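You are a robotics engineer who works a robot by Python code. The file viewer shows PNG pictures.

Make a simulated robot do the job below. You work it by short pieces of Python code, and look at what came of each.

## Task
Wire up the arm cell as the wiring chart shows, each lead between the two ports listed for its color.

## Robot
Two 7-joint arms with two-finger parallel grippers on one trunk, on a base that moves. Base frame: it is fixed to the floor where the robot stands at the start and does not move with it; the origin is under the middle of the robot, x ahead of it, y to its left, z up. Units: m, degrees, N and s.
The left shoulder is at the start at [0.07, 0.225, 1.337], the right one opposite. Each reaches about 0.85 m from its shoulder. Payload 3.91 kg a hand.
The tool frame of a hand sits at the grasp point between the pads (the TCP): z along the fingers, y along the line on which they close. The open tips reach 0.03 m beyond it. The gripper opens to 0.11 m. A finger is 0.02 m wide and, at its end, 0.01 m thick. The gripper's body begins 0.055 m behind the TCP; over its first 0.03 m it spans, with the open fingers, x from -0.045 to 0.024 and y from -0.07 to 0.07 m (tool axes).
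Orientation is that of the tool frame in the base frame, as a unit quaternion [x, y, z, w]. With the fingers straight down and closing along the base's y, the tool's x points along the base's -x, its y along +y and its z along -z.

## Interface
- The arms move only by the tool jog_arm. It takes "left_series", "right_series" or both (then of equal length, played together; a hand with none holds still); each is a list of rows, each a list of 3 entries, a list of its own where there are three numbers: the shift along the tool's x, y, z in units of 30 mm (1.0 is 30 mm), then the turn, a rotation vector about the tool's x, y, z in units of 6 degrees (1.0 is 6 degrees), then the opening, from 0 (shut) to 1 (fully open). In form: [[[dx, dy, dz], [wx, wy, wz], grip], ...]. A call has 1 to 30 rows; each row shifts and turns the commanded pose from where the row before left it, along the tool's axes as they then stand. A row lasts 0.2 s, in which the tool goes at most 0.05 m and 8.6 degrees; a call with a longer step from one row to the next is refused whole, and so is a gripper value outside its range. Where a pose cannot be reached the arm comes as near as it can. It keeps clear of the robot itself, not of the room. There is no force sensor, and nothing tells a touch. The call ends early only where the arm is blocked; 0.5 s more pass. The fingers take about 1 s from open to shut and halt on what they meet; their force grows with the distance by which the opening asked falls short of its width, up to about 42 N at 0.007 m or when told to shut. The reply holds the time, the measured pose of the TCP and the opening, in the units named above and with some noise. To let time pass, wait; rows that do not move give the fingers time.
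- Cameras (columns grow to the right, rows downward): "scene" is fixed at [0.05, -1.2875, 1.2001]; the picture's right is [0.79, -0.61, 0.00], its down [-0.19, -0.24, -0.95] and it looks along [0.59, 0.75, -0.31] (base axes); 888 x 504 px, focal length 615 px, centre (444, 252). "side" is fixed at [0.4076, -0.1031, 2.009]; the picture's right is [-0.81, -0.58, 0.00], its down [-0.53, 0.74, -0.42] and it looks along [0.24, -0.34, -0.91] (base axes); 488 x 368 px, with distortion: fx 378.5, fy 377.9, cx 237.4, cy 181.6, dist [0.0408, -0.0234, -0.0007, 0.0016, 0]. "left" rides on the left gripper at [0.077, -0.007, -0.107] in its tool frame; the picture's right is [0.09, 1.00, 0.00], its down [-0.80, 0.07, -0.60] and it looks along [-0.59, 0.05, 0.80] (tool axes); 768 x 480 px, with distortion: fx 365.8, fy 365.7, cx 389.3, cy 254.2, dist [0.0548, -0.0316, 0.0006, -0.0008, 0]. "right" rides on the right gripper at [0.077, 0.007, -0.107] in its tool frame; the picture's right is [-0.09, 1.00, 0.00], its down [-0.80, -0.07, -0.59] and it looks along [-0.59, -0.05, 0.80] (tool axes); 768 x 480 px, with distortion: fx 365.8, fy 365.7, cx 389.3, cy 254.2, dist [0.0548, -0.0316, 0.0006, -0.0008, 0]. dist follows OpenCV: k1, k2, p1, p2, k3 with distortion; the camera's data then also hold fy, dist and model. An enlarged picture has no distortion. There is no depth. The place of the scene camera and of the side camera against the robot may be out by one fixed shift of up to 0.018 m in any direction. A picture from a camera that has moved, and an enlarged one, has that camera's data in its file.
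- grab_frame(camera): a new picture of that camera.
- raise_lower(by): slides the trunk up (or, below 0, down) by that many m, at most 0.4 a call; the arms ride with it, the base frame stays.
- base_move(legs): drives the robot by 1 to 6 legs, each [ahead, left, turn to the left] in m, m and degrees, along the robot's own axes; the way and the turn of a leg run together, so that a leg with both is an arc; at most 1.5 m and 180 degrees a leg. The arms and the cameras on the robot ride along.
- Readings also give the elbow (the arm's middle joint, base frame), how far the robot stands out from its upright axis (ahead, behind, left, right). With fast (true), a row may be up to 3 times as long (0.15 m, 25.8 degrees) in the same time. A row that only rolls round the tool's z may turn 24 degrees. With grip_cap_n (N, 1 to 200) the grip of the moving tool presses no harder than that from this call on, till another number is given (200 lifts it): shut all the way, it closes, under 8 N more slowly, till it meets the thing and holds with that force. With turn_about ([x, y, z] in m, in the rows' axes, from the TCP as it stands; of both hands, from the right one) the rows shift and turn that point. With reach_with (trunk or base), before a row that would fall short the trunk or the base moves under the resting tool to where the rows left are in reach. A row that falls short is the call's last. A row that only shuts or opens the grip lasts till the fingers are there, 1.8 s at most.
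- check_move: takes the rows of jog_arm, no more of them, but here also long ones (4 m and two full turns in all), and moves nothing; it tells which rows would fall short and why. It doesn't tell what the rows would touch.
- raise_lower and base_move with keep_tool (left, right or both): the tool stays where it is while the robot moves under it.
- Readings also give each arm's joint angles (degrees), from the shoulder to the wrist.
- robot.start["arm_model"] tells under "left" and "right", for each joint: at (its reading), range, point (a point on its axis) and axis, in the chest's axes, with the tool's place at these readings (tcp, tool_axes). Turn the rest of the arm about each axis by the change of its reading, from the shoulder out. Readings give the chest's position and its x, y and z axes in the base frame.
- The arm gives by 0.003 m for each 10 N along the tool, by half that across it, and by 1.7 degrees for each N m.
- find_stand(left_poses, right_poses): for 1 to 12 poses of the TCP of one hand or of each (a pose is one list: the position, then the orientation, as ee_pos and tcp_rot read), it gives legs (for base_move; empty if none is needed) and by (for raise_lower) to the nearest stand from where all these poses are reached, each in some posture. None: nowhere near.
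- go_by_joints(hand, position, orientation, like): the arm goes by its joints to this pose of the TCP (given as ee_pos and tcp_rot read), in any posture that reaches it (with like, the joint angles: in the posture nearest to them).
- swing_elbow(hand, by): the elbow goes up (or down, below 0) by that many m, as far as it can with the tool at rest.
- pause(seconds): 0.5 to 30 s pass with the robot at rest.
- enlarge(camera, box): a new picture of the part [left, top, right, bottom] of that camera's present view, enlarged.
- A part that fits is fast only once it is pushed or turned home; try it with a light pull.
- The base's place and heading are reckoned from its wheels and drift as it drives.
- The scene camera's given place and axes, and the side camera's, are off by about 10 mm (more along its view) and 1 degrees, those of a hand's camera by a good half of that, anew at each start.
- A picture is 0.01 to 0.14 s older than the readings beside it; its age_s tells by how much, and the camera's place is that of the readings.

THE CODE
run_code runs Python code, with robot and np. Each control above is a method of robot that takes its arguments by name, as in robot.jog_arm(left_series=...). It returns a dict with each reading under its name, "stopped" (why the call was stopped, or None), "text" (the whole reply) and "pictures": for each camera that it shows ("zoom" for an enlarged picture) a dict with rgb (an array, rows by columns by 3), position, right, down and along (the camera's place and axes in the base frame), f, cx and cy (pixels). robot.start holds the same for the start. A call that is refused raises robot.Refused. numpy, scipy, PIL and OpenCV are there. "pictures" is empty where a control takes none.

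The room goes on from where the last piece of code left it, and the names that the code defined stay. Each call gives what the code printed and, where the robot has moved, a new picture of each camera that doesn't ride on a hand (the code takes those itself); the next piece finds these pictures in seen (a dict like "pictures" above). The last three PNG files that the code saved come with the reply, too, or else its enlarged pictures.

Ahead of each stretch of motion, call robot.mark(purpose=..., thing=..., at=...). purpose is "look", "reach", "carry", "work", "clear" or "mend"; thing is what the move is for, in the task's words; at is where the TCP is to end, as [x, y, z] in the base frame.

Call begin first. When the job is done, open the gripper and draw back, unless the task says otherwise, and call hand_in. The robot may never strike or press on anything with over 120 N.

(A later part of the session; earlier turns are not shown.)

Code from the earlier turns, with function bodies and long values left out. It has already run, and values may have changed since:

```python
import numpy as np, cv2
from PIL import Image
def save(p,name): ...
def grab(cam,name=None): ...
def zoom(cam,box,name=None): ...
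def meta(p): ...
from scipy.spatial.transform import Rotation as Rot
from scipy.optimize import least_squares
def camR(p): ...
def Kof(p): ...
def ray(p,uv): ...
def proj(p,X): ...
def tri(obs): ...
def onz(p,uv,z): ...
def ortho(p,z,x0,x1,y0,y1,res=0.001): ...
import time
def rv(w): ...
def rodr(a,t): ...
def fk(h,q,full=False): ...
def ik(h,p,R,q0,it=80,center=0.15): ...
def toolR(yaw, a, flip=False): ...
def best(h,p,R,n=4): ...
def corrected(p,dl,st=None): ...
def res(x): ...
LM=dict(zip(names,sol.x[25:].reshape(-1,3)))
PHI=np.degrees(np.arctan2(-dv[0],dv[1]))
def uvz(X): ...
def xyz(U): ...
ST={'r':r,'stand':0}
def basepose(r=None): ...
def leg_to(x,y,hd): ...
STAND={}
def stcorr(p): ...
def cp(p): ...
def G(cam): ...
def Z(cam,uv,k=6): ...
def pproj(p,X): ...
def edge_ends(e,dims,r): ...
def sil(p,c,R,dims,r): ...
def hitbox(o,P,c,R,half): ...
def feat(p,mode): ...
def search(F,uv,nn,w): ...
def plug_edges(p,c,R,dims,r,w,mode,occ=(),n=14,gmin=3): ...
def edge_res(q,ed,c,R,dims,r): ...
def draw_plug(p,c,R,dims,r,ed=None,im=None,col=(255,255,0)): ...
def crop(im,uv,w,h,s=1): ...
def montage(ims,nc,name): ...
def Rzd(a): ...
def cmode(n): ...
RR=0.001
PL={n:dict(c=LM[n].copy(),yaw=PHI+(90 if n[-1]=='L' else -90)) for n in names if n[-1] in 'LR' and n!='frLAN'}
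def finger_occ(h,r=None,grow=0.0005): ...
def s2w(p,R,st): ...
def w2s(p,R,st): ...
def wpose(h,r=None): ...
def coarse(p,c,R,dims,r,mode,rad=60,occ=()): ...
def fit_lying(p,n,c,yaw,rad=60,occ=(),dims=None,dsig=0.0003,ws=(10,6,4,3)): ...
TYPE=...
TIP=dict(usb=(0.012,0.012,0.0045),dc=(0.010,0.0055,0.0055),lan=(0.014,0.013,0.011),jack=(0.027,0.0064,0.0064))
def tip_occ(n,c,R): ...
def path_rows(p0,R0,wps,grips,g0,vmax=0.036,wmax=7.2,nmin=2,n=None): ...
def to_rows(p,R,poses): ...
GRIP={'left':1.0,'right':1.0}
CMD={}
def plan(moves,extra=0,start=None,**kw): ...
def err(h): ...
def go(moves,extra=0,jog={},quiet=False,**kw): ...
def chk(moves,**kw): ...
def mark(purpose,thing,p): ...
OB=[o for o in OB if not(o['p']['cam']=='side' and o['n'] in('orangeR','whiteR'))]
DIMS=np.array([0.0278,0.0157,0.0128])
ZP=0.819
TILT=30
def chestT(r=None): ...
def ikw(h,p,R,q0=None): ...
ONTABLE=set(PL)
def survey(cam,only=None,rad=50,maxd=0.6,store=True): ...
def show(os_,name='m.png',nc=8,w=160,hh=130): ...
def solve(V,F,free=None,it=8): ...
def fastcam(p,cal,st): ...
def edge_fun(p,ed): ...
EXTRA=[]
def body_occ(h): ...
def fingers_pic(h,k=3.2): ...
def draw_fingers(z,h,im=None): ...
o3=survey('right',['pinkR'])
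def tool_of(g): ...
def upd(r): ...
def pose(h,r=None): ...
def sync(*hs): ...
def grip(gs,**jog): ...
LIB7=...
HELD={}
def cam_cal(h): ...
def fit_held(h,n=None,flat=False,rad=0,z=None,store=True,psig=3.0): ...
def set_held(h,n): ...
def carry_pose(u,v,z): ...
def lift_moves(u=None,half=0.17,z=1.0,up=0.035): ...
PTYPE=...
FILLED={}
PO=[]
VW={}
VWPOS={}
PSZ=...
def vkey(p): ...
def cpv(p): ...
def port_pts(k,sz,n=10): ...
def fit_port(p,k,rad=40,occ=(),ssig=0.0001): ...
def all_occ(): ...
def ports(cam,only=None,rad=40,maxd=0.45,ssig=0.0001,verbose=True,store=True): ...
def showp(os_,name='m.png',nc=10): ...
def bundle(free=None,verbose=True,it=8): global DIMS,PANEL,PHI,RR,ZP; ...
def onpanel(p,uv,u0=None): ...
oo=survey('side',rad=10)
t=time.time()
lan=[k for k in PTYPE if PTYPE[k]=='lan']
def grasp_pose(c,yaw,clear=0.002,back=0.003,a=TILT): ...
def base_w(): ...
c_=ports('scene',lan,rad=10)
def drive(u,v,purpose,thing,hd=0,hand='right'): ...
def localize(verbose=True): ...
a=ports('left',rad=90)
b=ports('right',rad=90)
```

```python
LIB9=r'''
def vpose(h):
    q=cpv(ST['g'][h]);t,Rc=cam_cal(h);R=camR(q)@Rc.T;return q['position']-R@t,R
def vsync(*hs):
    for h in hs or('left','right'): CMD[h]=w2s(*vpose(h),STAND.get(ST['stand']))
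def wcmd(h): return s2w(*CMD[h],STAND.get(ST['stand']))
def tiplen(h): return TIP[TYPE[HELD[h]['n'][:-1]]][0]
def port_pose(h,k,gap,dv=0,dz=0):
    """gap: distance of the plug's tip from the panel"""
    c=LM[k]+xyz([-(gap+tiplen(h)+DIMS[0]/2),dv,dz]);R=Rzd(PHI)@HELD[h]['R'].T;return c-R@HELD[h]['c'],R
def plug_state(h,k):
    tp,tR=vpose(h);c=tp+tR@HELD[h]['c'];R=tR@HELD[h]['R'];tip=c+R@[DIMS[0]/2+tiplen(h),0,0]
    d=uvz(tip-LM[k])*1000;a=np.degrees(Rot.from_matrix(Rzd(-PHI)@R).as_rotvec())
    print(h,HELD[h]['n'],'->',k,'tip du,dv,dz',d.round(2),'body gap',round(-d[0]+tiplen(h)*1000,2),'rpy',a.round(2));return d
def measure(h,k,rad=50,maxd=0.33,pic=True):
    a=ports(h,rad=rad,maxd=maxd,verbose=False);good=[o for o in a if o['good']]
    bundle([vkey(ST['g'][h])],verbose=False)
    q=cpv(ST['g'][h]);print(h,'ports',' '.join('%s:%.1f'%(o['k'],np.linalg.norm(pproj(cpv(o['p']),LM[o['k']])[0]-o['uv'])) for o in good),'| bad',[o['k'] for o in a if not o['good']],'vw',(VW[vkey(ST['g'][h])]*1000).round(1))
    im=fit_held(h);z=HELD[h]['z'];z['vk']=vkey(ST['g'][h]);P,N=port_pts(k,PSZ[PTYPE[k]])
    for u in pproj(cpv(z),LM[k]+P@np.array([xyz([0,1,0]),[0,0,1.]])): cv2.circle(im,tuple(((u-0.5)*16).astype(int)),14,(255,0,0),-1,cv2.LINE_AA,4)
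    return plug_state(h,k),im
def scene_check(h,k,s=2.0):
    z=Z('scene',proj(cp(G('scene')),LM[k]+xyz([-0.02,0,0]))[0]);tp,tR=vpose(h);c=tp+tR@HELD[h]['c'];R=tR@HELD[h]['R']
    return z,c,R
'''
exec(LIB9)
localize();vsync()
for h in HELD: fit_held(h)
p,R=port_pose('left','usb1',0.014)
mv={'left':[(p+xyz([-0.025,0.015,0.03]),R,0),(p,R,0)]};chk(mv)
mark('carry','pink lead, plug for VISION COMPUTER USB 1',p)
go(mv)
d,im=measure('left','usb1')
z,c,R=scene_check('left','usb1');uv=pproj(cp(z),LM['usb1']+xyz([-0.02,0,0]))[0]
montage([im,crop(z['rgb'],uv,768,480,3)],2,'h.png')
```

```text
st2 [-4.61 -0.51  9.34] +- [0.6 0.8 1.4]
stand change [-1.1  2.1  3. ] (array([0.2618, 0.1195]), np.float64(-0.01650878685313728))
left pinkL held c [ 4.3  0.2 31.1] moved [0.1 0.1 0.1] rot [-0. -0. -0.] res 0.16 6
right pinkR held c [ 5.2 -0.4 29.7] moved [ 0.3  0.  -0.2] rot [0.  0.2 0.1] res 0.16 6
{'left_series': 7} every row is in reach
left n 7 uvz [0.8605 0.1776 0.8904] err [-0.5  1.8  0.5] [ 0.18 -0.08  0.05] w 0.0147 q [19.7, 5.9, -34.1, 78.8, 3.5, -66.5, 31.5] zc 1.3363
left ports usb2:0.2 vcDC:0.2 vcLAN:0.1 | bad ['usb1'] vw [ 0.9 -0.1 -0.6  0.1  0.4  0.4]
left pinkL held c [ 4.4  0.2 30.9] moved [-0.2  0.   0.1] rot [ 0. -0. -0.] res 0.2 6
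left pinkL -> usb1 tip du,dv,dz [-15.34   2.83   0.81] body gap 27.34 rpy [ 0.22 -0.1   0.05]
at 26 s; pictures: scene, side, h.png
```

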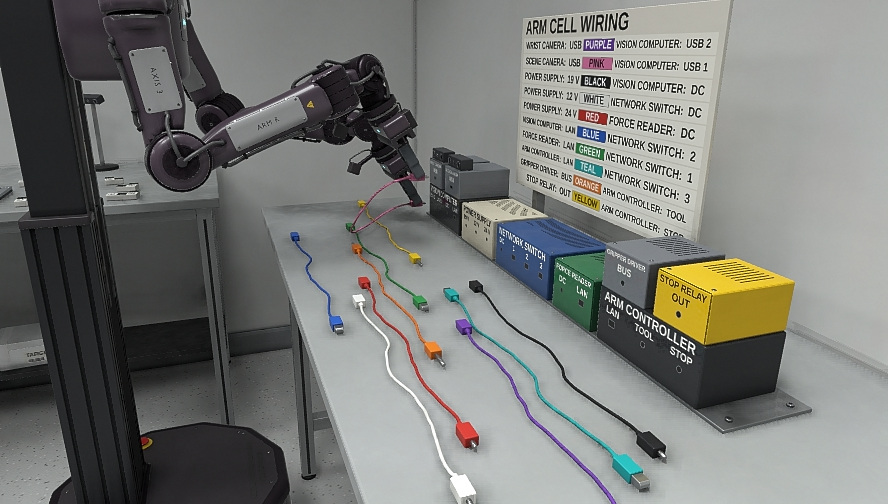

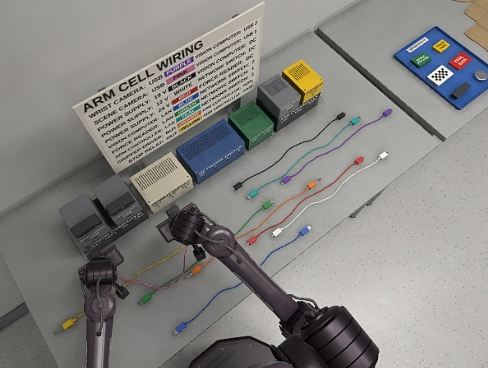

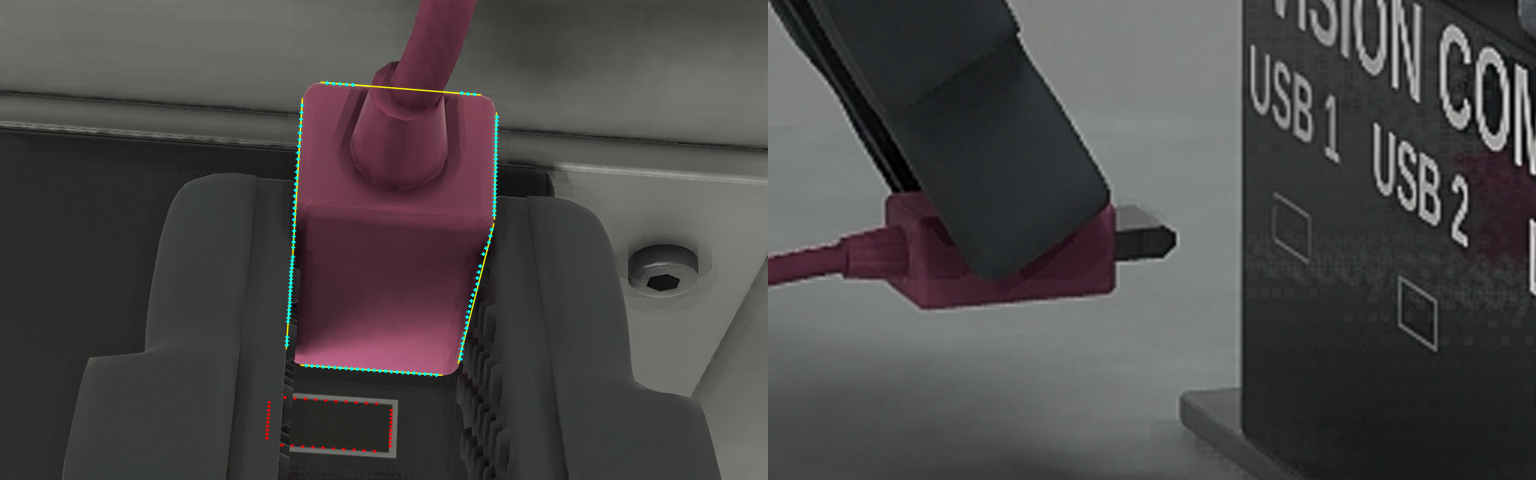

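```python
def big(z,uv,s,w=768,h=480):
    """resampled copy of a zoom picture about uv, with its camera data"""
    M=np.array([[s,0,w/2-0.5-s*(uv[0]-0.5)],[0,s,h/2-0.5-s*(uv[1]-0.5)]],float)
    q={k:v for k,v in z.items() if k[0]!='F'};q['rgb']=cv2.warpAffine(z['rgb'],M,(w,h),flags=cv2.INTER_CUBIC);q['f']=z['f']*s;q['cx']=w/2+s*(z['cx']-uv[0]);q['cy']=h/2+s*(z['cy']-uv[1]);return q
def scene_check(h,k,s=2.5,w=768,hh=480):
    X=LM[k]+xyz([-0.022,0,0]);z=Z('scene',proj(cp(G('scene')),X)[0]);tp,tR=vpose(h);c=tp+tR@HELD[h]['c'];R=tR@HELD[h]['R'];n=HELD[h]['n']
    q=cp(z);dep=(X-q['position'])@q['along'];s=s*1.45/1.0*dep/1.45/1.2
    b=big(z,pproj(q,X)[0],s,w,hh);im=draw_plug(b,c,R,DIMS,RR);t=TIP[TYPE[n[:-1]]];qb=cp(b)
    ax=np.array([c+R@[DIMS[0]/2,0,0],c+R@[DIMS[0]/2+t[0],0,0]])
    if TYPE[n[:-1]] in('usb','lan'): ax=ax+R@[0,-t[1]/2,0]
    cv2.polylines(im,[((pproj(qb,ax)-0.5)*16).astype(np.int32)],False,(0,255,255),1,cv2.LINE_AA,4)
    P,N=port_pts(k,PSZ[PTYPE[k]])
    for u in pproj(qb,LM[k]+P@np.array([xyz([0,1,0]),[0,0,1.]])): cv2.circle(im,tuple(((u-0.5)*16).astype(int)),12,(255,0,0),-1,cv2.LINE_AA,4)
    occ=finger_occ(h,grow=0.0015)+tip_occ(n,c,R);x=np.zeros(2);B=np.array([xyz([1,0,0]),[0,0,1.]])
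    try:
        for w_ in(6,3,2):
            ed=plug_edges(z,c+x@B,R,DIMS,RR,w_,cmode(n),occ,n=20)
            x=least_squares(lambda x:np.r_[edge_res(q,ed,c+x@B,R,DIMS,RR),x/0.01],x,loss='cauchy',f_scale=0.6,x_scale=1e-3).x
        print('scene says plug is off by du,dz',(x*1000).round(2),'res',np.median(np.abs(edge_res(q,ed,c+x@B,R,DIMS,RR))).round(2),'edges',len(ed),'px/mm',round(qb['f']/dep/1000,1))
    except Exception as ex: print('no scene fit')
    return im
Image.fromarray(scene_check('left','usb1')).save('a.png')
```

```text
scene says plug is off by du,dz [ 0.96 -0.59] res 0.06 edges 4 px/mm 7.7
at 26 s; pictures: a.png
```

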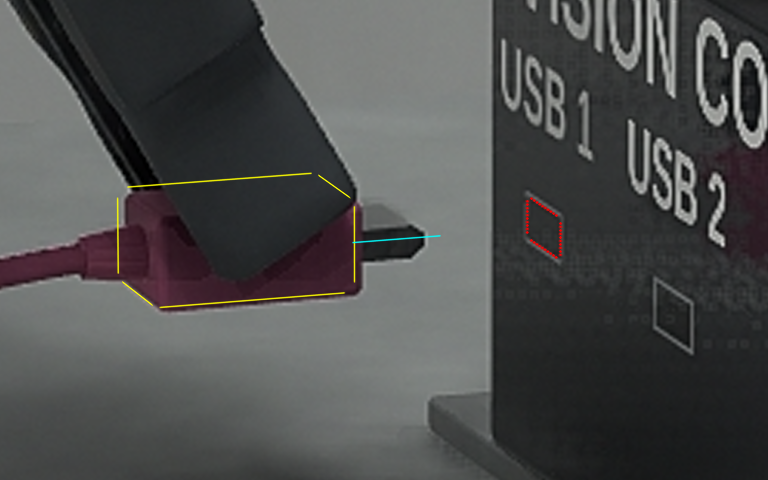

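```python
TIP['usb']=(0.009,0.012,0.0045)
DH=np.array([0.02797,0.01595,0.01297])
exec(LIB7[LIB7.index('def fit_held'):LIB7.index('def set_held')].replace('DIMS','DH'))
fit_held('left');fit_held('left');fit_held('right');fit_held('right');plug_state('left','usb1');scene_check('left','usb1')
def line_rows(h,poses,g=None):
    st=STAND.get(ST['stand']);ps=[(*w2s(p,R,st),GRIP[h] if g is None else g) for p,R in poses];rows=to_rows(*CMD[h],ps);CMD[h]=ps[-1][:2];GRIP[h]=ps[-1][2];return rows
def insert(h,k,over=0.0,dv=0,dz=0):
    vsync(h);L=tiplen(h);gaps=[0.008,0.004,0.001]+list(np.linspace(0.001,-L-over,int(np.ceil((L+over)/0.004))+1)[1:])
    mark('work',HELD[h]['n'][:-1]+' lead, plug into '+PNAME[k],port_pose(h,k,-L)[0])
    r=upd(robot.jog_arm(**{h+'_series':line_rows(h,[port_pose(h,k,g,dv,dz) for g in gaps])}));print('err',err(h),r[h+'_width'],r['clock'])
PNAME={'usb1':'VISION COMPUTER USB 1','usb2':'VISION COMPUTER USB 2','vcDC':'VISION COMPUTER DC','vcLAN':'VISION COMPUTER LAN','wrist':'WRIST CAMERA USB','scam':'SCENE CAMERA USB','19V':'POWER SUPPLY 19 V','12V':'POWER SUPPLY 12 V','24V':'POWER SUPPLY 24 V','swDC':'NETWORK SWITCH DC','sw1':'NETWORK SWITCH 1','sw2':'NETWORK SWITCH 2','sw3':'NETWORK SWITCH 3','frDC':'FORCE READER DC','frLAN':'FORCE READER LAN','acLAN':'ARM CONTROLLER LAN','tool':'ARM CONTROLLER TOOL','stop':'ARM CONTROLLER STOP','bus':'GRIPPER DRIVER BUS','out':'STOP RELAY OUT'}
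insert('left','usb1',over=0.001)
d,im=measure('left','usb1');montage([im,scene_check('left','usb1')],2,'h.png')
```

```text
left pinkL held c [ 3.9  0.3 31.8] moved [ 0.9  0.  -0.6] rot [ 0. -0.  0.] res 0.16 6
left pinkL held c [ 3.8  0.3 32. ] moved [ 0.1  0.  -0.1] rot [ 0.  -0.1 -0. ] res 0.15 6
right pinkR held c [ 4.7 -0.4 30.8] moved [ 1.  -0.  -0.7] rot [-0.  -0.1  0.1] res 0.2 6
right pinkR held c [ 4.7 -0.4 30.8] moved [ 0.  0. -0.] rot [ 0. -0. -0.] res 0.18 6
left pinkL -> usb1 tip du,dv,dz [-17.29   2.89   0.22] body gap 26.29 rpy [ 0.23 -0.19  0.05]
scene says plug is off by du,dz [-0.08  0.03] res 0.06 edges 4 px/mm 7.7
err (array([-5.8734, -1.5316, -0.7264]), array([0.1366, 0.5994, 0.2579])) 0.0147 27.1
left ports usb2:0.2 vcDC:0.3 vcLAN:0.1 | bad [] vw [ 0.9  1.3 -0.1 -1.4  0.6 -1.4]
left pinkL held c [ 3.9  0.3 31.9] moved [-0.1  0.   0. ] rot [ 0.  -0.1 -0. ] res 0.14 6
left pinkL -> usb1 tip du,dv,dz [ 4.23 -0.28  0.42] body gap 4.77 rpy [0.12 0.43 0.32]
scene says plug is off by du,dz [ 0.86 -0.44] res 0.07 edges 4 px/mm 7.7
at 27 s; pictures: scene, side, h.png
```

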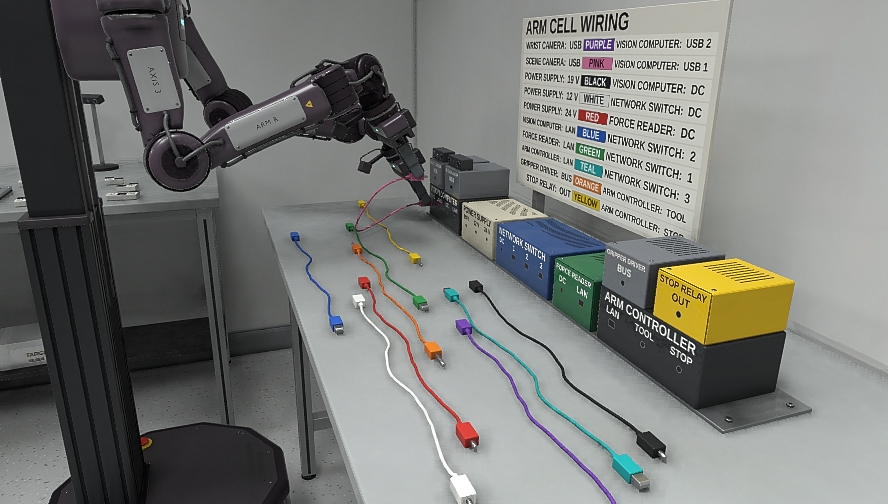

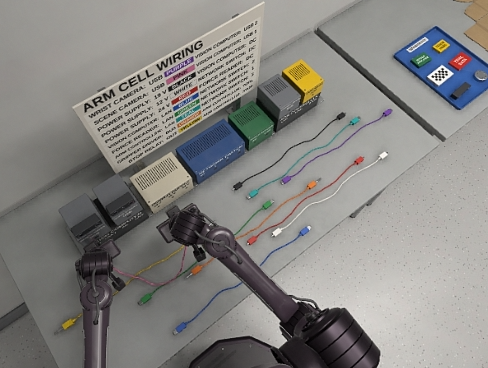

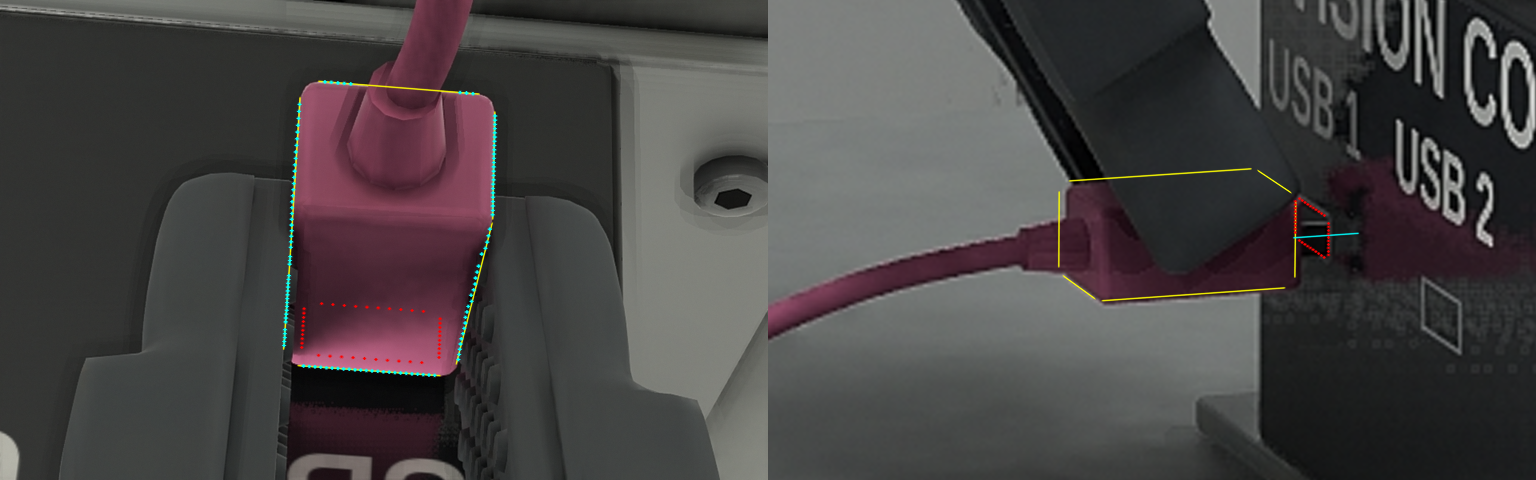

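```python
def push(h,steps,dz=0):
    p,R=wcmd(h);ps=[(p+xyz([s,0,dz]),R) for s in steps]
    r=upd(robot.jog_arm(**{h+'_series':line_rows(h,ps)}));print('err',err(h)[0].round(1),err(h)[1].round(2),r[h+'_width'],r['clock'])
d,im=measure('left','usb1');scene_check('left','usb1')
push('left',[0.002,0.004])
d,im=measure('left','usb1');montage([im,scene_check('left','usb1')],2,'h.png')
```

```text
left ports usb2:0.2 vcDC:0.2 vcLAN:0.1 | bad [] vw [ 0.9  1.3 -0.1 -1.4  0.7 -1.5]
left pinkL held c [ 3.9  0.3 31.8] moved [-0. -0.  0.] rot [0. 0. 0.] res 0.12 6
left pinkL -> usb1 tip du,dv,dz [ 4.17 -0.27  0.43] body gap 4.83 rpy [0.13 0.46 0.32]
scene says plug is off by du,dz [ 0.91 -0.47] res 0.06 edges 4 px/mm 7.7
err [-3.9 -0.8  0.4] [0.1  0.71 0.07] 0.0147 27.7
left ports usb2:0.2 vcDC:0.3 vcLAN:0.1 | bad [] vw [ 0.3 -0.2 -0.7  0.2  0.3 -0.2]
left pinkL held c [ 3.9  0.3 31.8] moved [-0. -0. -0.] rot [0.  0.1 0. ] res 0.12 6
left pinkL -> usb1 tip du,dv,dz [ 8.85 -0.35  0.12] body gap 0.15 rpy [0.16 0.76 0.08]
scene says plug is off by du,dz [ 0.5 -0.3] res 0.05 edges 3 px/mm 7.7
at 28 s; pictures: scene, side, h.png
```

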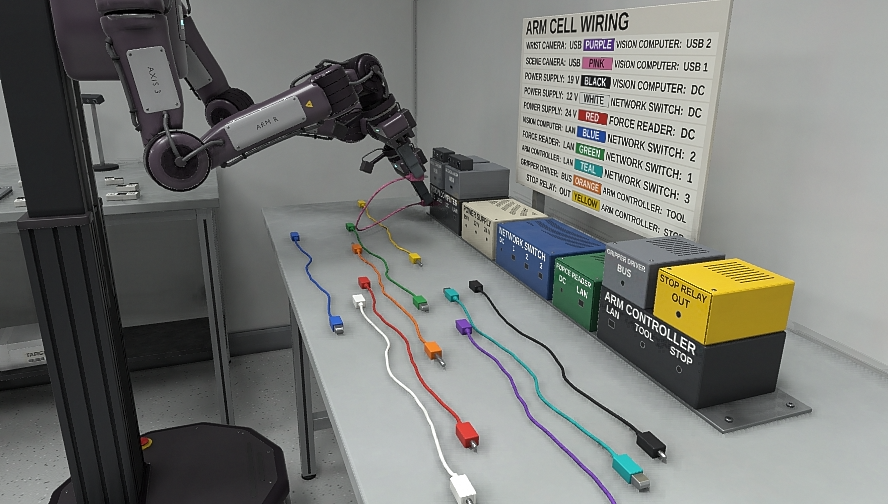

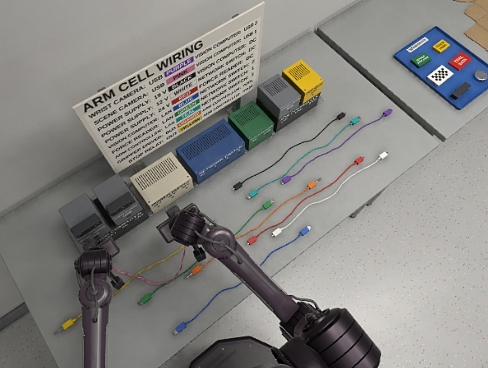

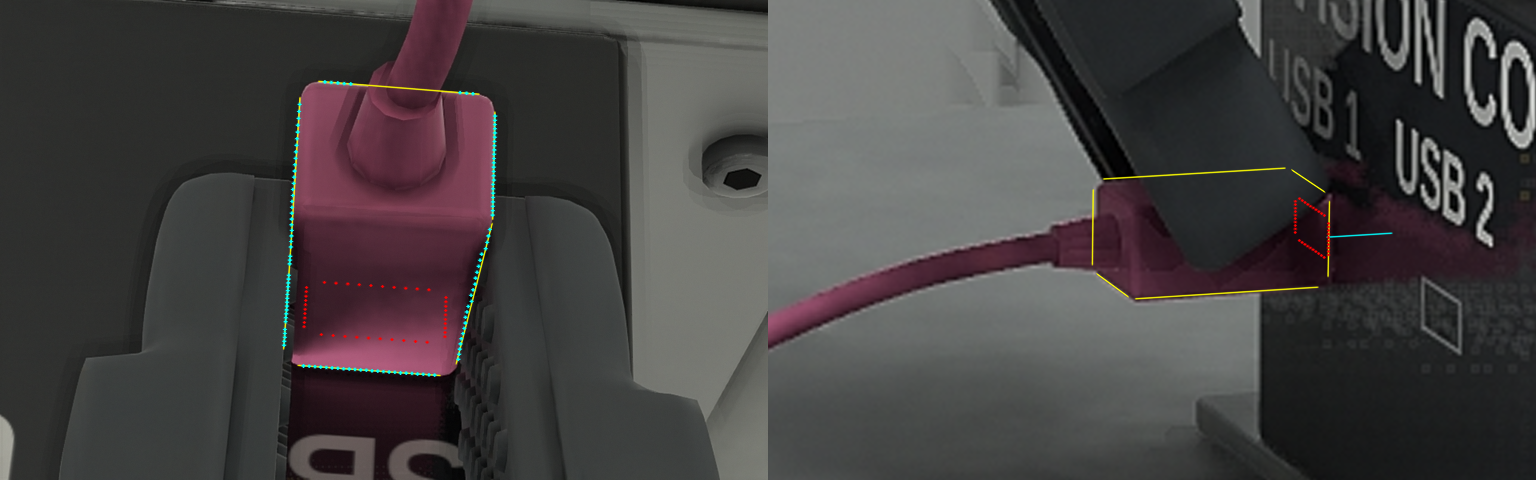

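```python
push('left',[0.002]);measure('left','usb1');scene_check('left','usb1')
push('left',[-0.003,-0.006,-0.009]);d,im=measure('left','usb1');montage([im,scene_check('left','usb1')],2,'h.png')
```

```text
err [-5.8 -0.7  0.5] [0.11 0.79 0.03] 0.0147 28.3
left ports usb2:0.2 vcDC:0.7 vcLAN:0.3 | bad [] vw [ 0.3 -0.2 -0.7  0.2  0.6 -0.1]
left pinkL held c [ 4.   0.3 31.8] moved [-0.  0.  0.] rot [0. 0. 0.] res 0.1 6
left pinkL -> usb1 tip du,dv,dz [ 8.83 -0.31  0.14] body gap 0.17 rpy [0.18 0.85 0.06]
scene says plug is off by du,dz [ 0.56 -0.34] res 0.05 edges 3 px/mm 7.7
err [ 1.8 -0.6  0.8] [-0.08  0.16 -0.02] 0.0147 29.1
left ports usb2:0.2 vcDC:0.4 vcLAN:0.2 | bad [] vw [-0.  -0.3  0.5  0.2  1.6 -0.3]
left pinkL held c [ 4.   0.3 31.7] moved [-0. -0.  0.] rot [0. 0. 0.] res 0.12 6
left pinkL -> usb1 tip du,dv,dz [ 8.8  -0.33  0.24] body gap 0.2 rpy [0.02 0.24 0.08]
scene says plug is off by du,dz [ 0.56 -0.33] res 0.06 edges 3 px/mm 7.7
at 29 s; pictures: scene, side, h.png
```

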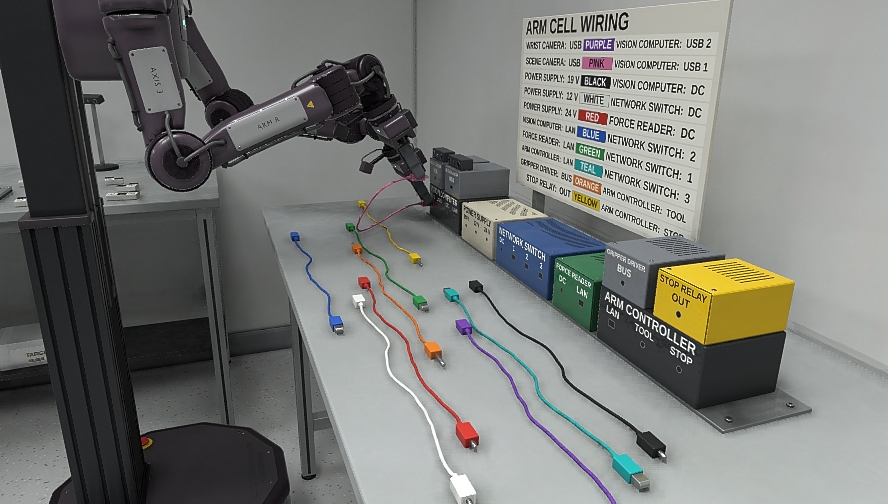

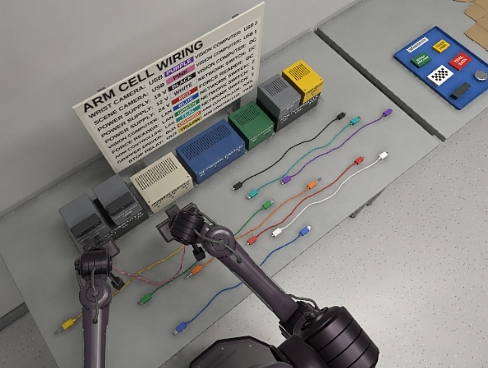

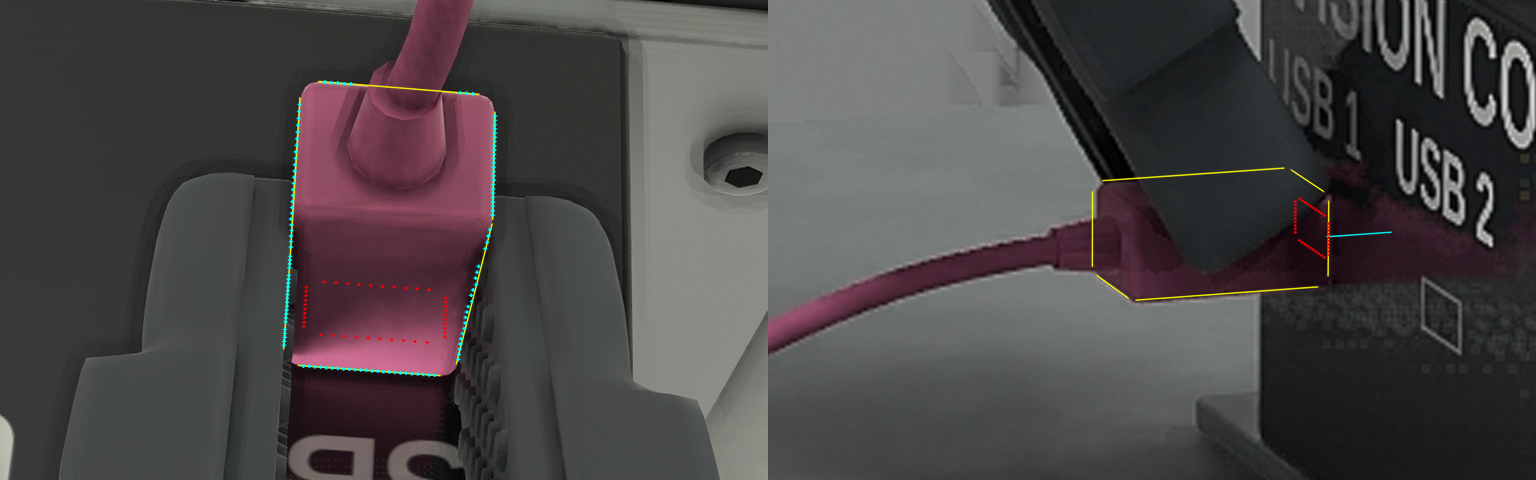

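```python
LIB10=r'''
def travel_pose(h,u=0.78,z=0.98,half=0.21):
    s=1 if h=='left' else -1;return xyz([u,base_w()[0][1]+s*half,z]),toolR(PHI+s*55,22)
def pre_moves(h,k,gap=0.014):
    p,R=port_pose(h,k,gap);p0=wcmd(h)[0];d=uvz(p0-p)
    via=p+xyz([-0.022,0.12*d[1],min(0.03,max(0,0.25*d[2]))]);return [(via,R,0),(p,R,0)]
def release(h,k,other=None,ok=None,dest=None,check=False):
    vsync(h);p,R=wcmd(h);n=HELD[h]['n'];tp=dest or travel_pose(h)
    mv={h:[(p-R[:,2]*0.04,R,0.25),(*tp,0.25)]}
    if other: vsync(other);mv[other]=pre_moves(other,ok)
    g0=GRIP[h];GRIP[h]=0.25;rows,ends=plan(mv)
    for hh in mv: rows[hh+'_series'].insert(0,[[0,0,0],[0,0,0],GRIP[hh]])
    t=robot.check_move(**rows)['text']
    if check or 'every row' not in t: GRIP[h]=g0;print(t);return False
    if other: mark('carry',HELD[other]['n'][:-1]+' lead, plug for '+PNAME[ok],mv[other][-1][0])
    else: mark('clear',n[:-1]+' lead',tp[0])
    r=robot.jog_arm(**rows);FILLED[k]=n;HELD.pop(h);upd(r)
    for hh in mv: CMD[hh]=ends[hh][0];print(hh,'err',err(hh)[0].round(1),'q',r[hh+'_joint angles'],r['clock'])
    return True
'''
exec(LIB10)
if release('left','usb1','right','scam'):
    d,im=measure('right','scam');montage([im,scene_check('right','scam')],2,'h.png')
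```

```text
left err [ 1.9 -1.  -0.6] q [19.1, 22.7, -34.9, 101.2, 28.6, -104.7, 58.1] 33.1
right err [-2.8 -1.  -0. ] q [22.3, 8.1, -31.4, 87.0, -9.1, -75.3, 41.1] 33.1
right ports usb2:0.2 vcDC:0.7 vcLAN:0.3 wrist:0.2 scam:0.3 19V:0.5 12V:0.4 24V:0.5 | bad [] vw [ 1.2  0.8  1.9 -0.3 -1.7  0.7]
right pinkR held c [ 4.9 -0.4 30.4] moved [-0.4  0.   0.3] rot [-0.   0.1  0.2] res 0.25 6
right pinkR -> scam tip du,dv,dz [-15.    -0.24   0.28] body gap 24.0 rpy [-0.14  0.02  0.17]
scene says plug is off by du,dz [ 0.46 -0.42] res 0.05 edges 4 px/mm 7.7
at 33 s; pictures: scene, side, h.png
```

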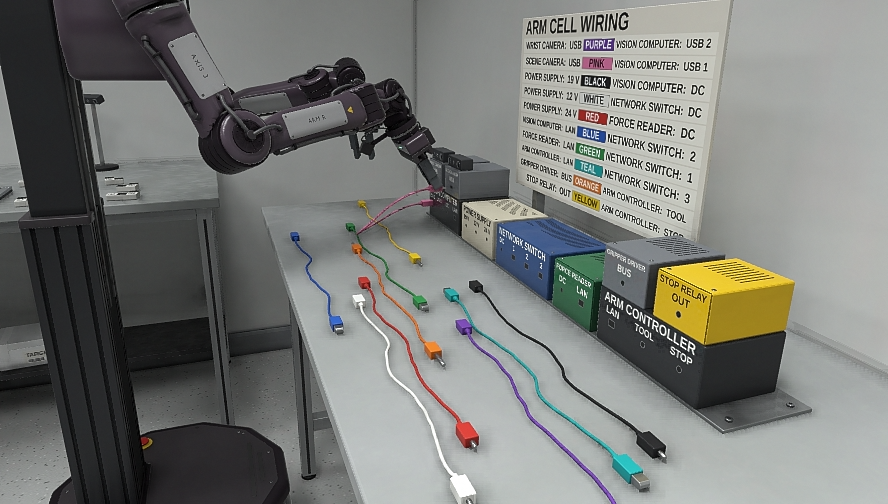

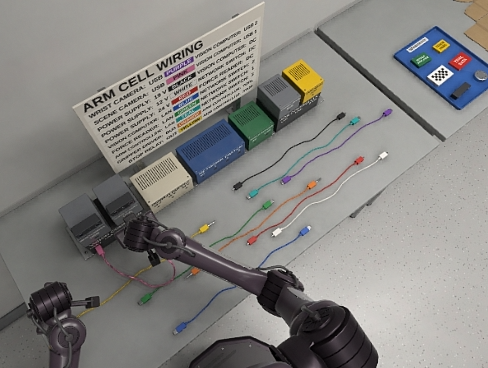

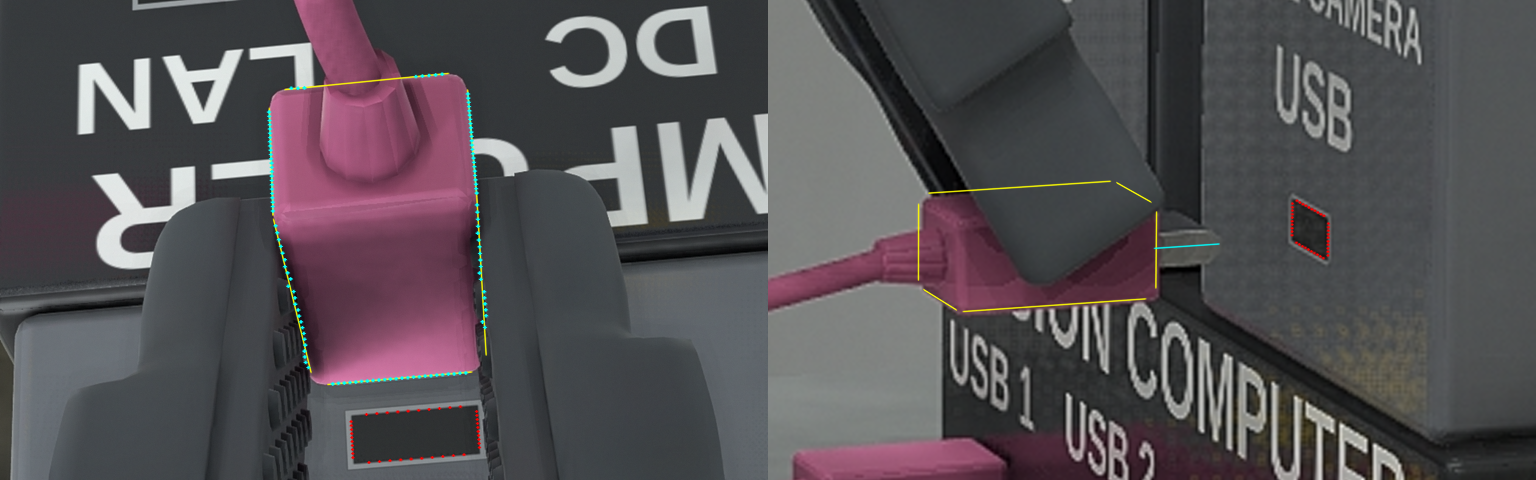

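```python
DH=np.array([0.028,0.016,0.013])
def insert(h,k,over=0.007,pull=0.002,upto=None,start=True):
    L=tiplen(h);gaps=[]
    if start:
        vsync(h);gaps=[0.008,0.004,0.001];g0=0.001
        mark('work',HELD[h]['n'][:-1]+' lead, plug into '+PNAME[k],port_pose(h,k,-L)[0])
    else: g0=ST['gap']
    end=-L-over if upto is None else -upto
    gaps+=list(np.linspace(g0,end,int(np.ceil((g0-end)/0.0045))+1)[1:])
    if upto is None: gaps+=[end,end,-L-over/2+pull/2,-L+pull]
    ST['gap']=gaps[-1]
    r=upd(robot.jog_arm(**{h+'_series':line_rows(h,[port_pose(h,k,g) for g in gaps])}));print('err',err(h)[0].round(1),err(h)[1].round(2),r[h+'_width'],r['clock'])
fit_held('right');plug_state('right','scam')
insert('right','scam')
d,im=measure('right','scam');montage([im,scene_check('right','scam')],2,'h.png')
```

```text
right pinkR held c [ 4.7 -0.4 30.8] moved [ 0.4 -0.  -0.2] rot [-0.  -0.1  0.1] res 0.27 6
right pinkR -> scam tip du,dv,dz [-14.62  -0.22   0.08] body gap 23.62 rpy [-0.15 -0.1   0.23]
err [-0.  -0.   1.2] [ 0.09 -0.12  0.04] 0.0149 35.8
right ports usb2:0.3 vcDC:0.8 vcLAN:0.3 wrist:0.1 19V:0.5 12V:0.5 24V:0.5 | bad [] vw [ 0.8 -0.4  2.5 -0.1 -1.8 -0.5]
right pinkR held c [ 4.7 -0.4 30.8] moved [-0. -0.  0.] rot [ 0.   0.1 -0.1] res 0.22 6
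right pinkR -> scam tip du,dv,dz [ 9.23  0.38 -0.08] body gap -0.23 rpy [ 0.07 -0.04 -0.1 ]
scene says plug is off by du,dz [ 0.16 -0.16] res 0.06 edges 4 px/mm 7.7
at 36 s; pictures: scene, side, h.png
```

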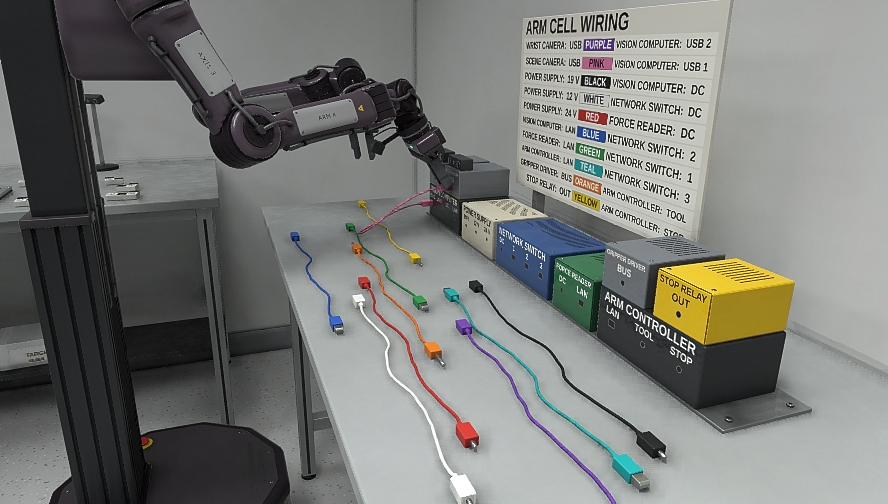

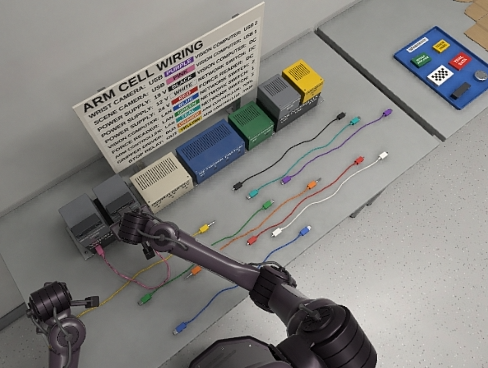

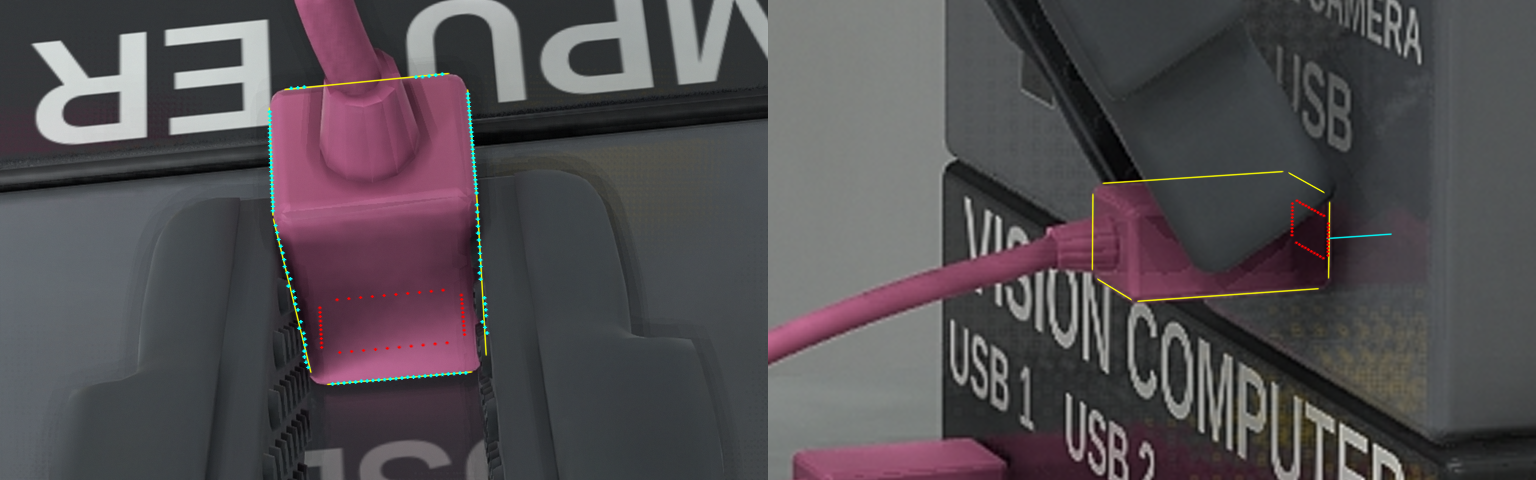

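```python
release('right','scam')
a=Z('side',(140,270),3);b=Z('scene',(400,225),4.5)
montage([cv2.resize(a['rgb'],(668,504)),b['rgb']],2,'a.png')
montage([ST['g']['left']['rgb'],ST['g']['right']['rgb']],2,'h.png')
```

```text
right err [-1.1 -1.5 -0.9] q [16.0, 19.7, -27.7, 102.4, 12.6, -104.3, 67.1] 39.0
at 39 s; pictures: scene, side, a.png, h.png
```

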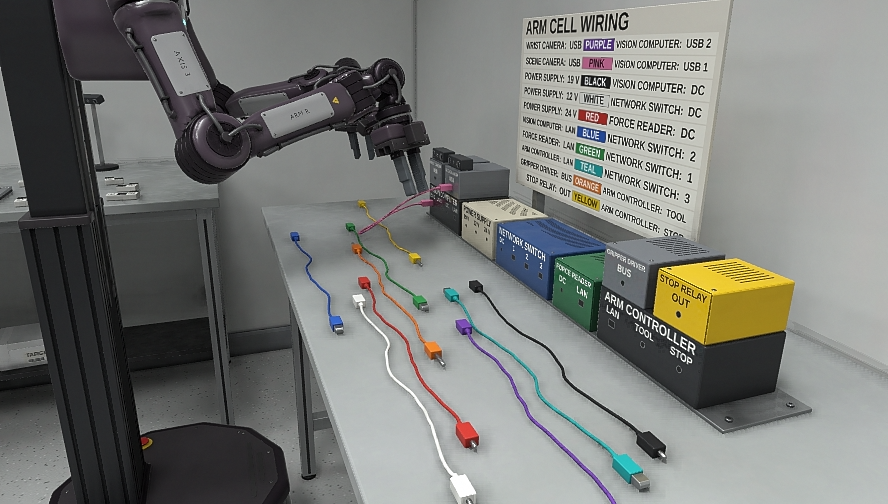

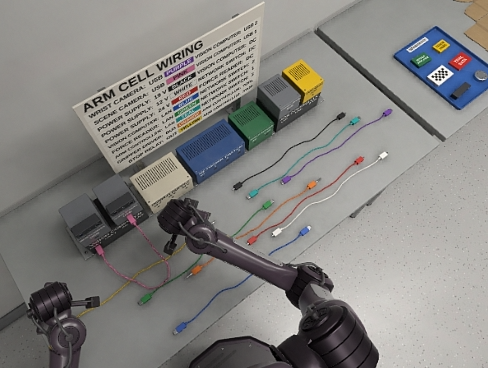

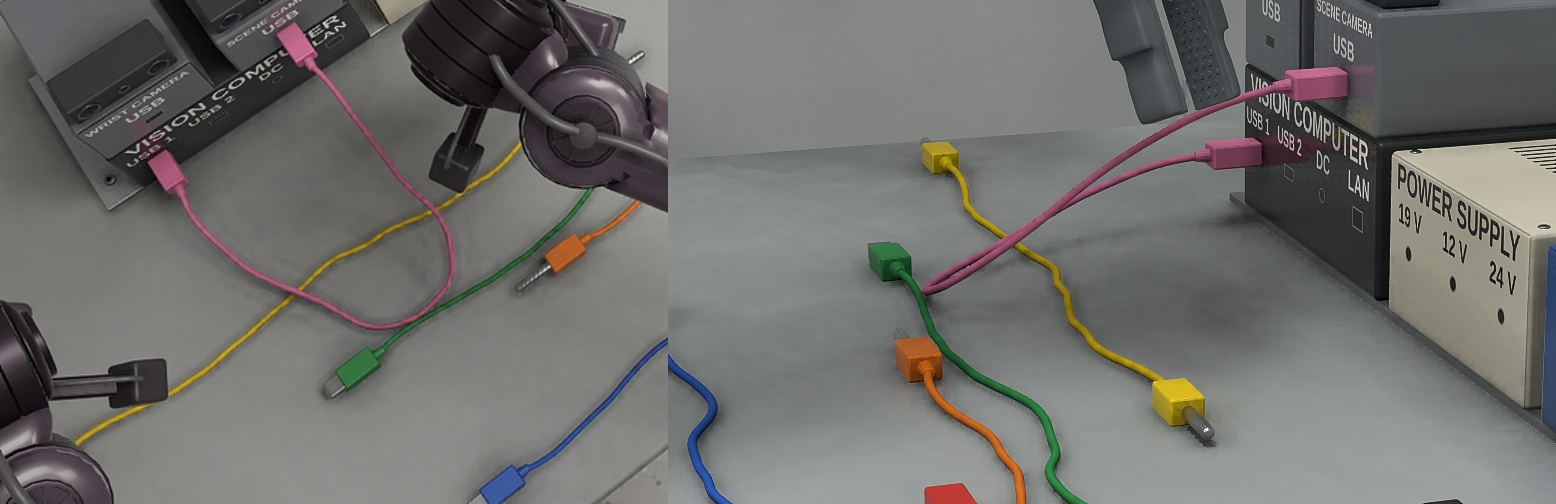

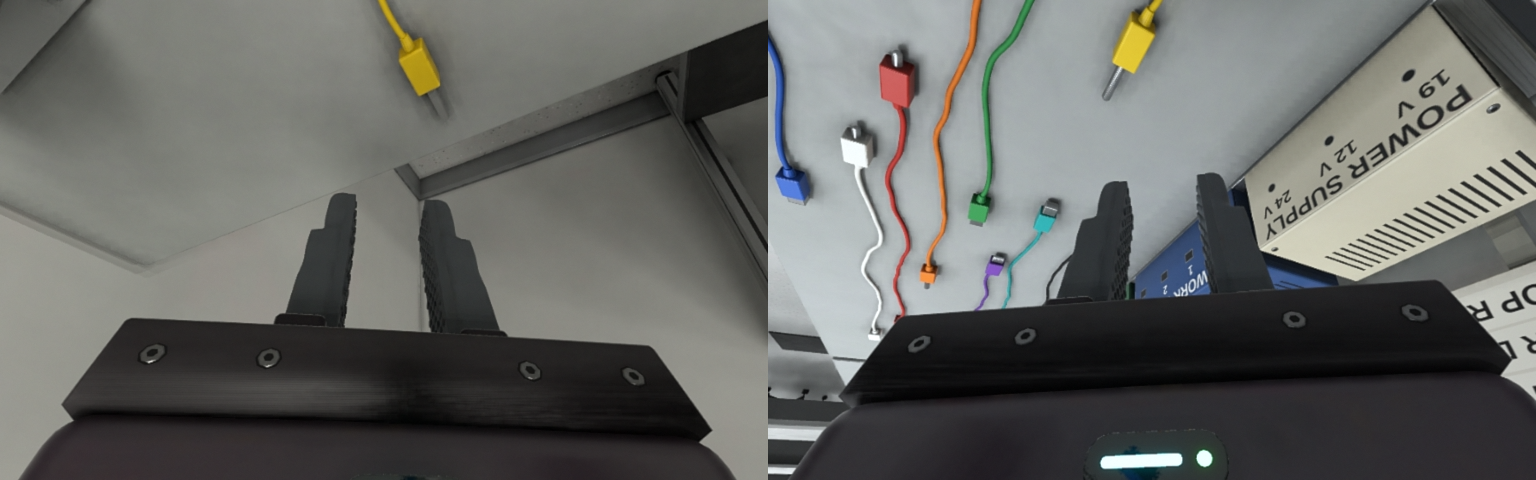

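```python
g=dict(ST['g']['right']);g.update({k:o3[0]['p'][k] for k in('position','right','down','along','stand')})
for px in [(45,287),(140,292),(128,304),(75,277)]: print(uvz(onz(cp(g),px,0.03)))
# tip lengths from the stored close pictures
ims=[]
for n in ['whiteL','greenR','orangeR','blackL']:
    o=[o for o in OB if o['n']==n and o['p']['cam']==('right' if n=='orangeR' else 'left')][0];q=cpv(o['p']);c=PL[n]['c'];R=Rzd(PL[n]['yaw'])
    im=o['p']['rgb'].copy()
    for L in range(8,32,2):
        u=pproj(q,np.array([c+R@[0.014+L/1000,-0.009,0],c+R@[0.014+L/1000,-0.004 if L%10 else 0.004,0]]))-0.5
        cv2.line(im,tuple((u[0]*16).astype(int)),tuple((u[1]*16).astype(int)),(255,0,0),1,cv2.LINE_AA,4)
    ims.append(crop(im,pproj(q,c+R@[0.026,0,0])[0],380,200,1.3))
montage(ims,4,'a.png')
```

```text
[-1.6291 -2.546   0.03  ]
[-1.1446 -2.774   0.03  ]
[-1.4233 -3.0277  0.03  ]
[-1.3034 -2.4144  0.03  ]
at 39 s; pictures: a.png
```

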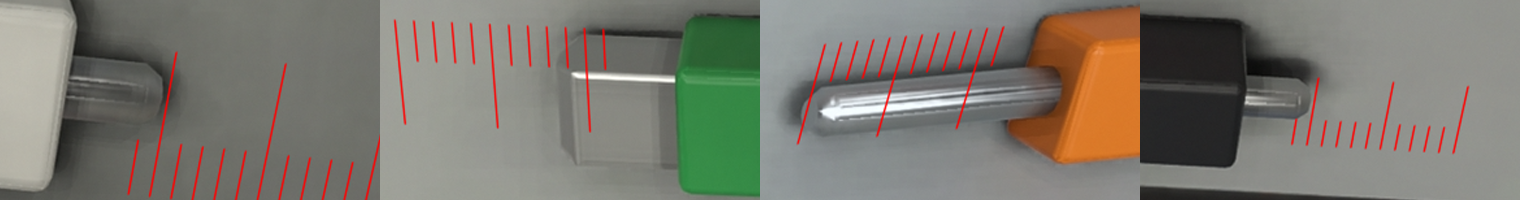

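```python
LIB11=r'''
TIP['dc']=(0.0095,0.0055,0.0055);TIP['lan']=(0.013,0.012,0.008);TIP['jack']=(0.030,0.0064,0.0064)
def relocal(rad=110,plugs=True):
    a=ports('left',rad=rad,verbose=False,store=False)+ports('right',rad=rad,verbose=False,store=False);good=[o for o in a if o['good']]
    if good:
        d=np.array([uvz(o['X']-LM[o['k']]) for o in good]);md=np.median(d,0);good=[o for o,e in zip(good,d) if np.abs(e-md).max()<0.012]
    PO.extend(good);print('ports seen',[(o['p']['cam'][0],o['k']) for o in good])
    if len(good)>=2: localize(False)
    vsync()
def hover(col,up=0.04,g=0.26,via=None):
    mv={}
    for h,n in(('left',col+'L'),('right',col+'R')):
        p,R=grasp_pose(PL[n]['c'],PL[n]['yaw'],back=0.004);mv[h]=[(p+[0,0,up+0.025],R,g),(p+[0,0,up],R,g)]
    t=robot.check_move(**plan(mv)[0])['text']
    if 'every row' not in t: print(t);return False
    mark('reach',col+' lead',grasp_pose(PL[col+'R']['c'],PL[col+'R']['yaw'])[0]);go(mv);return True
LOC={}
def local_plug(h,n,rad=60):
    g=ST['g'][h];c=PL[n]['c'];R=Rzd(PL[n]['yaw']);z=Z(h,proj(cp(g),c)[0],4.5);q=cp(z);mode=cmode(n);dm=np.r_[DH,RR];Rc=camR(q)
    x=np.r_[coarse(z,c,R,DH,RR,mode,rad),PL[n]['yaw']]
    for w in(12,7,4,3):
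        ed=plug_edges(z,x[:3],Rzd(x[3]),DH,RR,w,mode,finger_occ(h)+tip_occ(n,x[:3],Rzd(x[3])),n=20);ef=edge_fun(z,ed)
        x=least_squares(lambda x:np.r_[ef(q['position'],Rc,x[:3],Rzd(x[3]),dm)/4,(x[2]-ZP)/0.0008*0.7],x,loss='soft_l1',f_scale=0.3 if w<5 else 1,x_scale=[1e-3]*3+[1]).x
    e=ef(q['position'],Rc,x[:3],Rzd(x[3]),dm);print(h,n,'vs map',(uvz(x[:3]-c)*1000).round(1),'yaw',round(x[3]-PL[n]['yaw'],1),'res',np.median(np.abs(e)).round(2),len(ed))
    LOC[n]=dict(c=x[:3],yaw=x[3]);return draw_plug(z,x[:3],Rzd(x[3]),DH,RR,ed)
def look_plugs(col):
    ims=[local_plug(h,col+s) for h,s in(('left','L'),('right','R'))]
    montage([cv2.resize(i,(576,360),interpolation=cv2.INTER_AREA) for i in ims+[ST['g']['left']['rgb'],ST['g']['right']['rgb']]],2,'h.png')
def take(col,hands=('left','right'),g=0.23,clear=0.003):
    sync(*hands);mv={}
    for h in hands:
        n=col+h[0].upper();p,R=grasp_pose(LOC[n]['c'],LOC[n]['yaw'],clear=clear,back=0.004);mv[h]=[(p+[0,0,0.016],R,g),(p,R,g)]
    rows,ends=plan(mv,vmax=0.013)
    for h in hands: rows[h+'_series'].append([[0,0,0],[0,0,0],0.0]);CMD[h]=ends[h][0];GRIP[h]=0.0
    r=upd(robot.jog_arm(**rows));ims=[]
    for h in hands:
        n=col+h[0].upper();tp,tR=wcmd(h);HELD[h]=dict(n=n,c=tR.T@(LOC[n]['c']-tp),R=tR.T@Rzd(LOC[n]['yaw']));ONTABLE.discard(n)
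        print(h,'w',r[h+'_width'],'err',err(h)[0].round(1));fit_held(h,flat=True,rad=25);ims.append(fit_held(h))
    montage([cv2.resize(i,(576,360),interpolation=cv2.INTER_AREA) for i in ims],2,'h.png')
'''
exec(LIB11)
drive(0.265,-0.531,'reach','black lead');relocal()
if hover('black'): look_plugs('black')
```

```text
leg [ 0.008 -0.644  0.   ] base (array([ 0.2678, -0.5262]), np.float64(-0.5165087868531373)) clock 43.2 {'left': array([-1.8, -8.9, -1.2]), 'right': array([-6.3, -9. , -0. ])}
ports seen [('l', '12V'), ('l', '24V'), ('l', 'sw1'), ('l', 'sw2'), ('l', 'sw3'), ('r', 'stop'), ('r', 'out')]
stand change [ 2.  -1.2  6.1] (array([ 0.27  , -0.5268]), np.float64(-0.16650599968168578))
left n 7 uvz [ 0.8286 -0.3076  0.8919] err [-0.4  0.1 -1. ] [-0.23  0.2   0.06] w 0.0286 q [33.1, 12.7, -46.2, 64.9, 36.0, -101.4, 86.3] zc 1.3351
right n 7 uvz [ 0.8242 -0.7521  0.8933] err [0.1 0.  0.4] [-0.05  0.15 -0.05] w 0.0288 q [31.7, 13.5, -43.1, 67.6, 23.3, -101.9, 97.1] zc 1.3351
left blackL vs map [-1.2  0.9 -1. ] yaw 0.1 res 0.29 6
right blackR vs map [-0.3 -0.1 -0.3] yaw -0.1 res 0.34 6
at 46 s; pictures: scene, side, h.png
```

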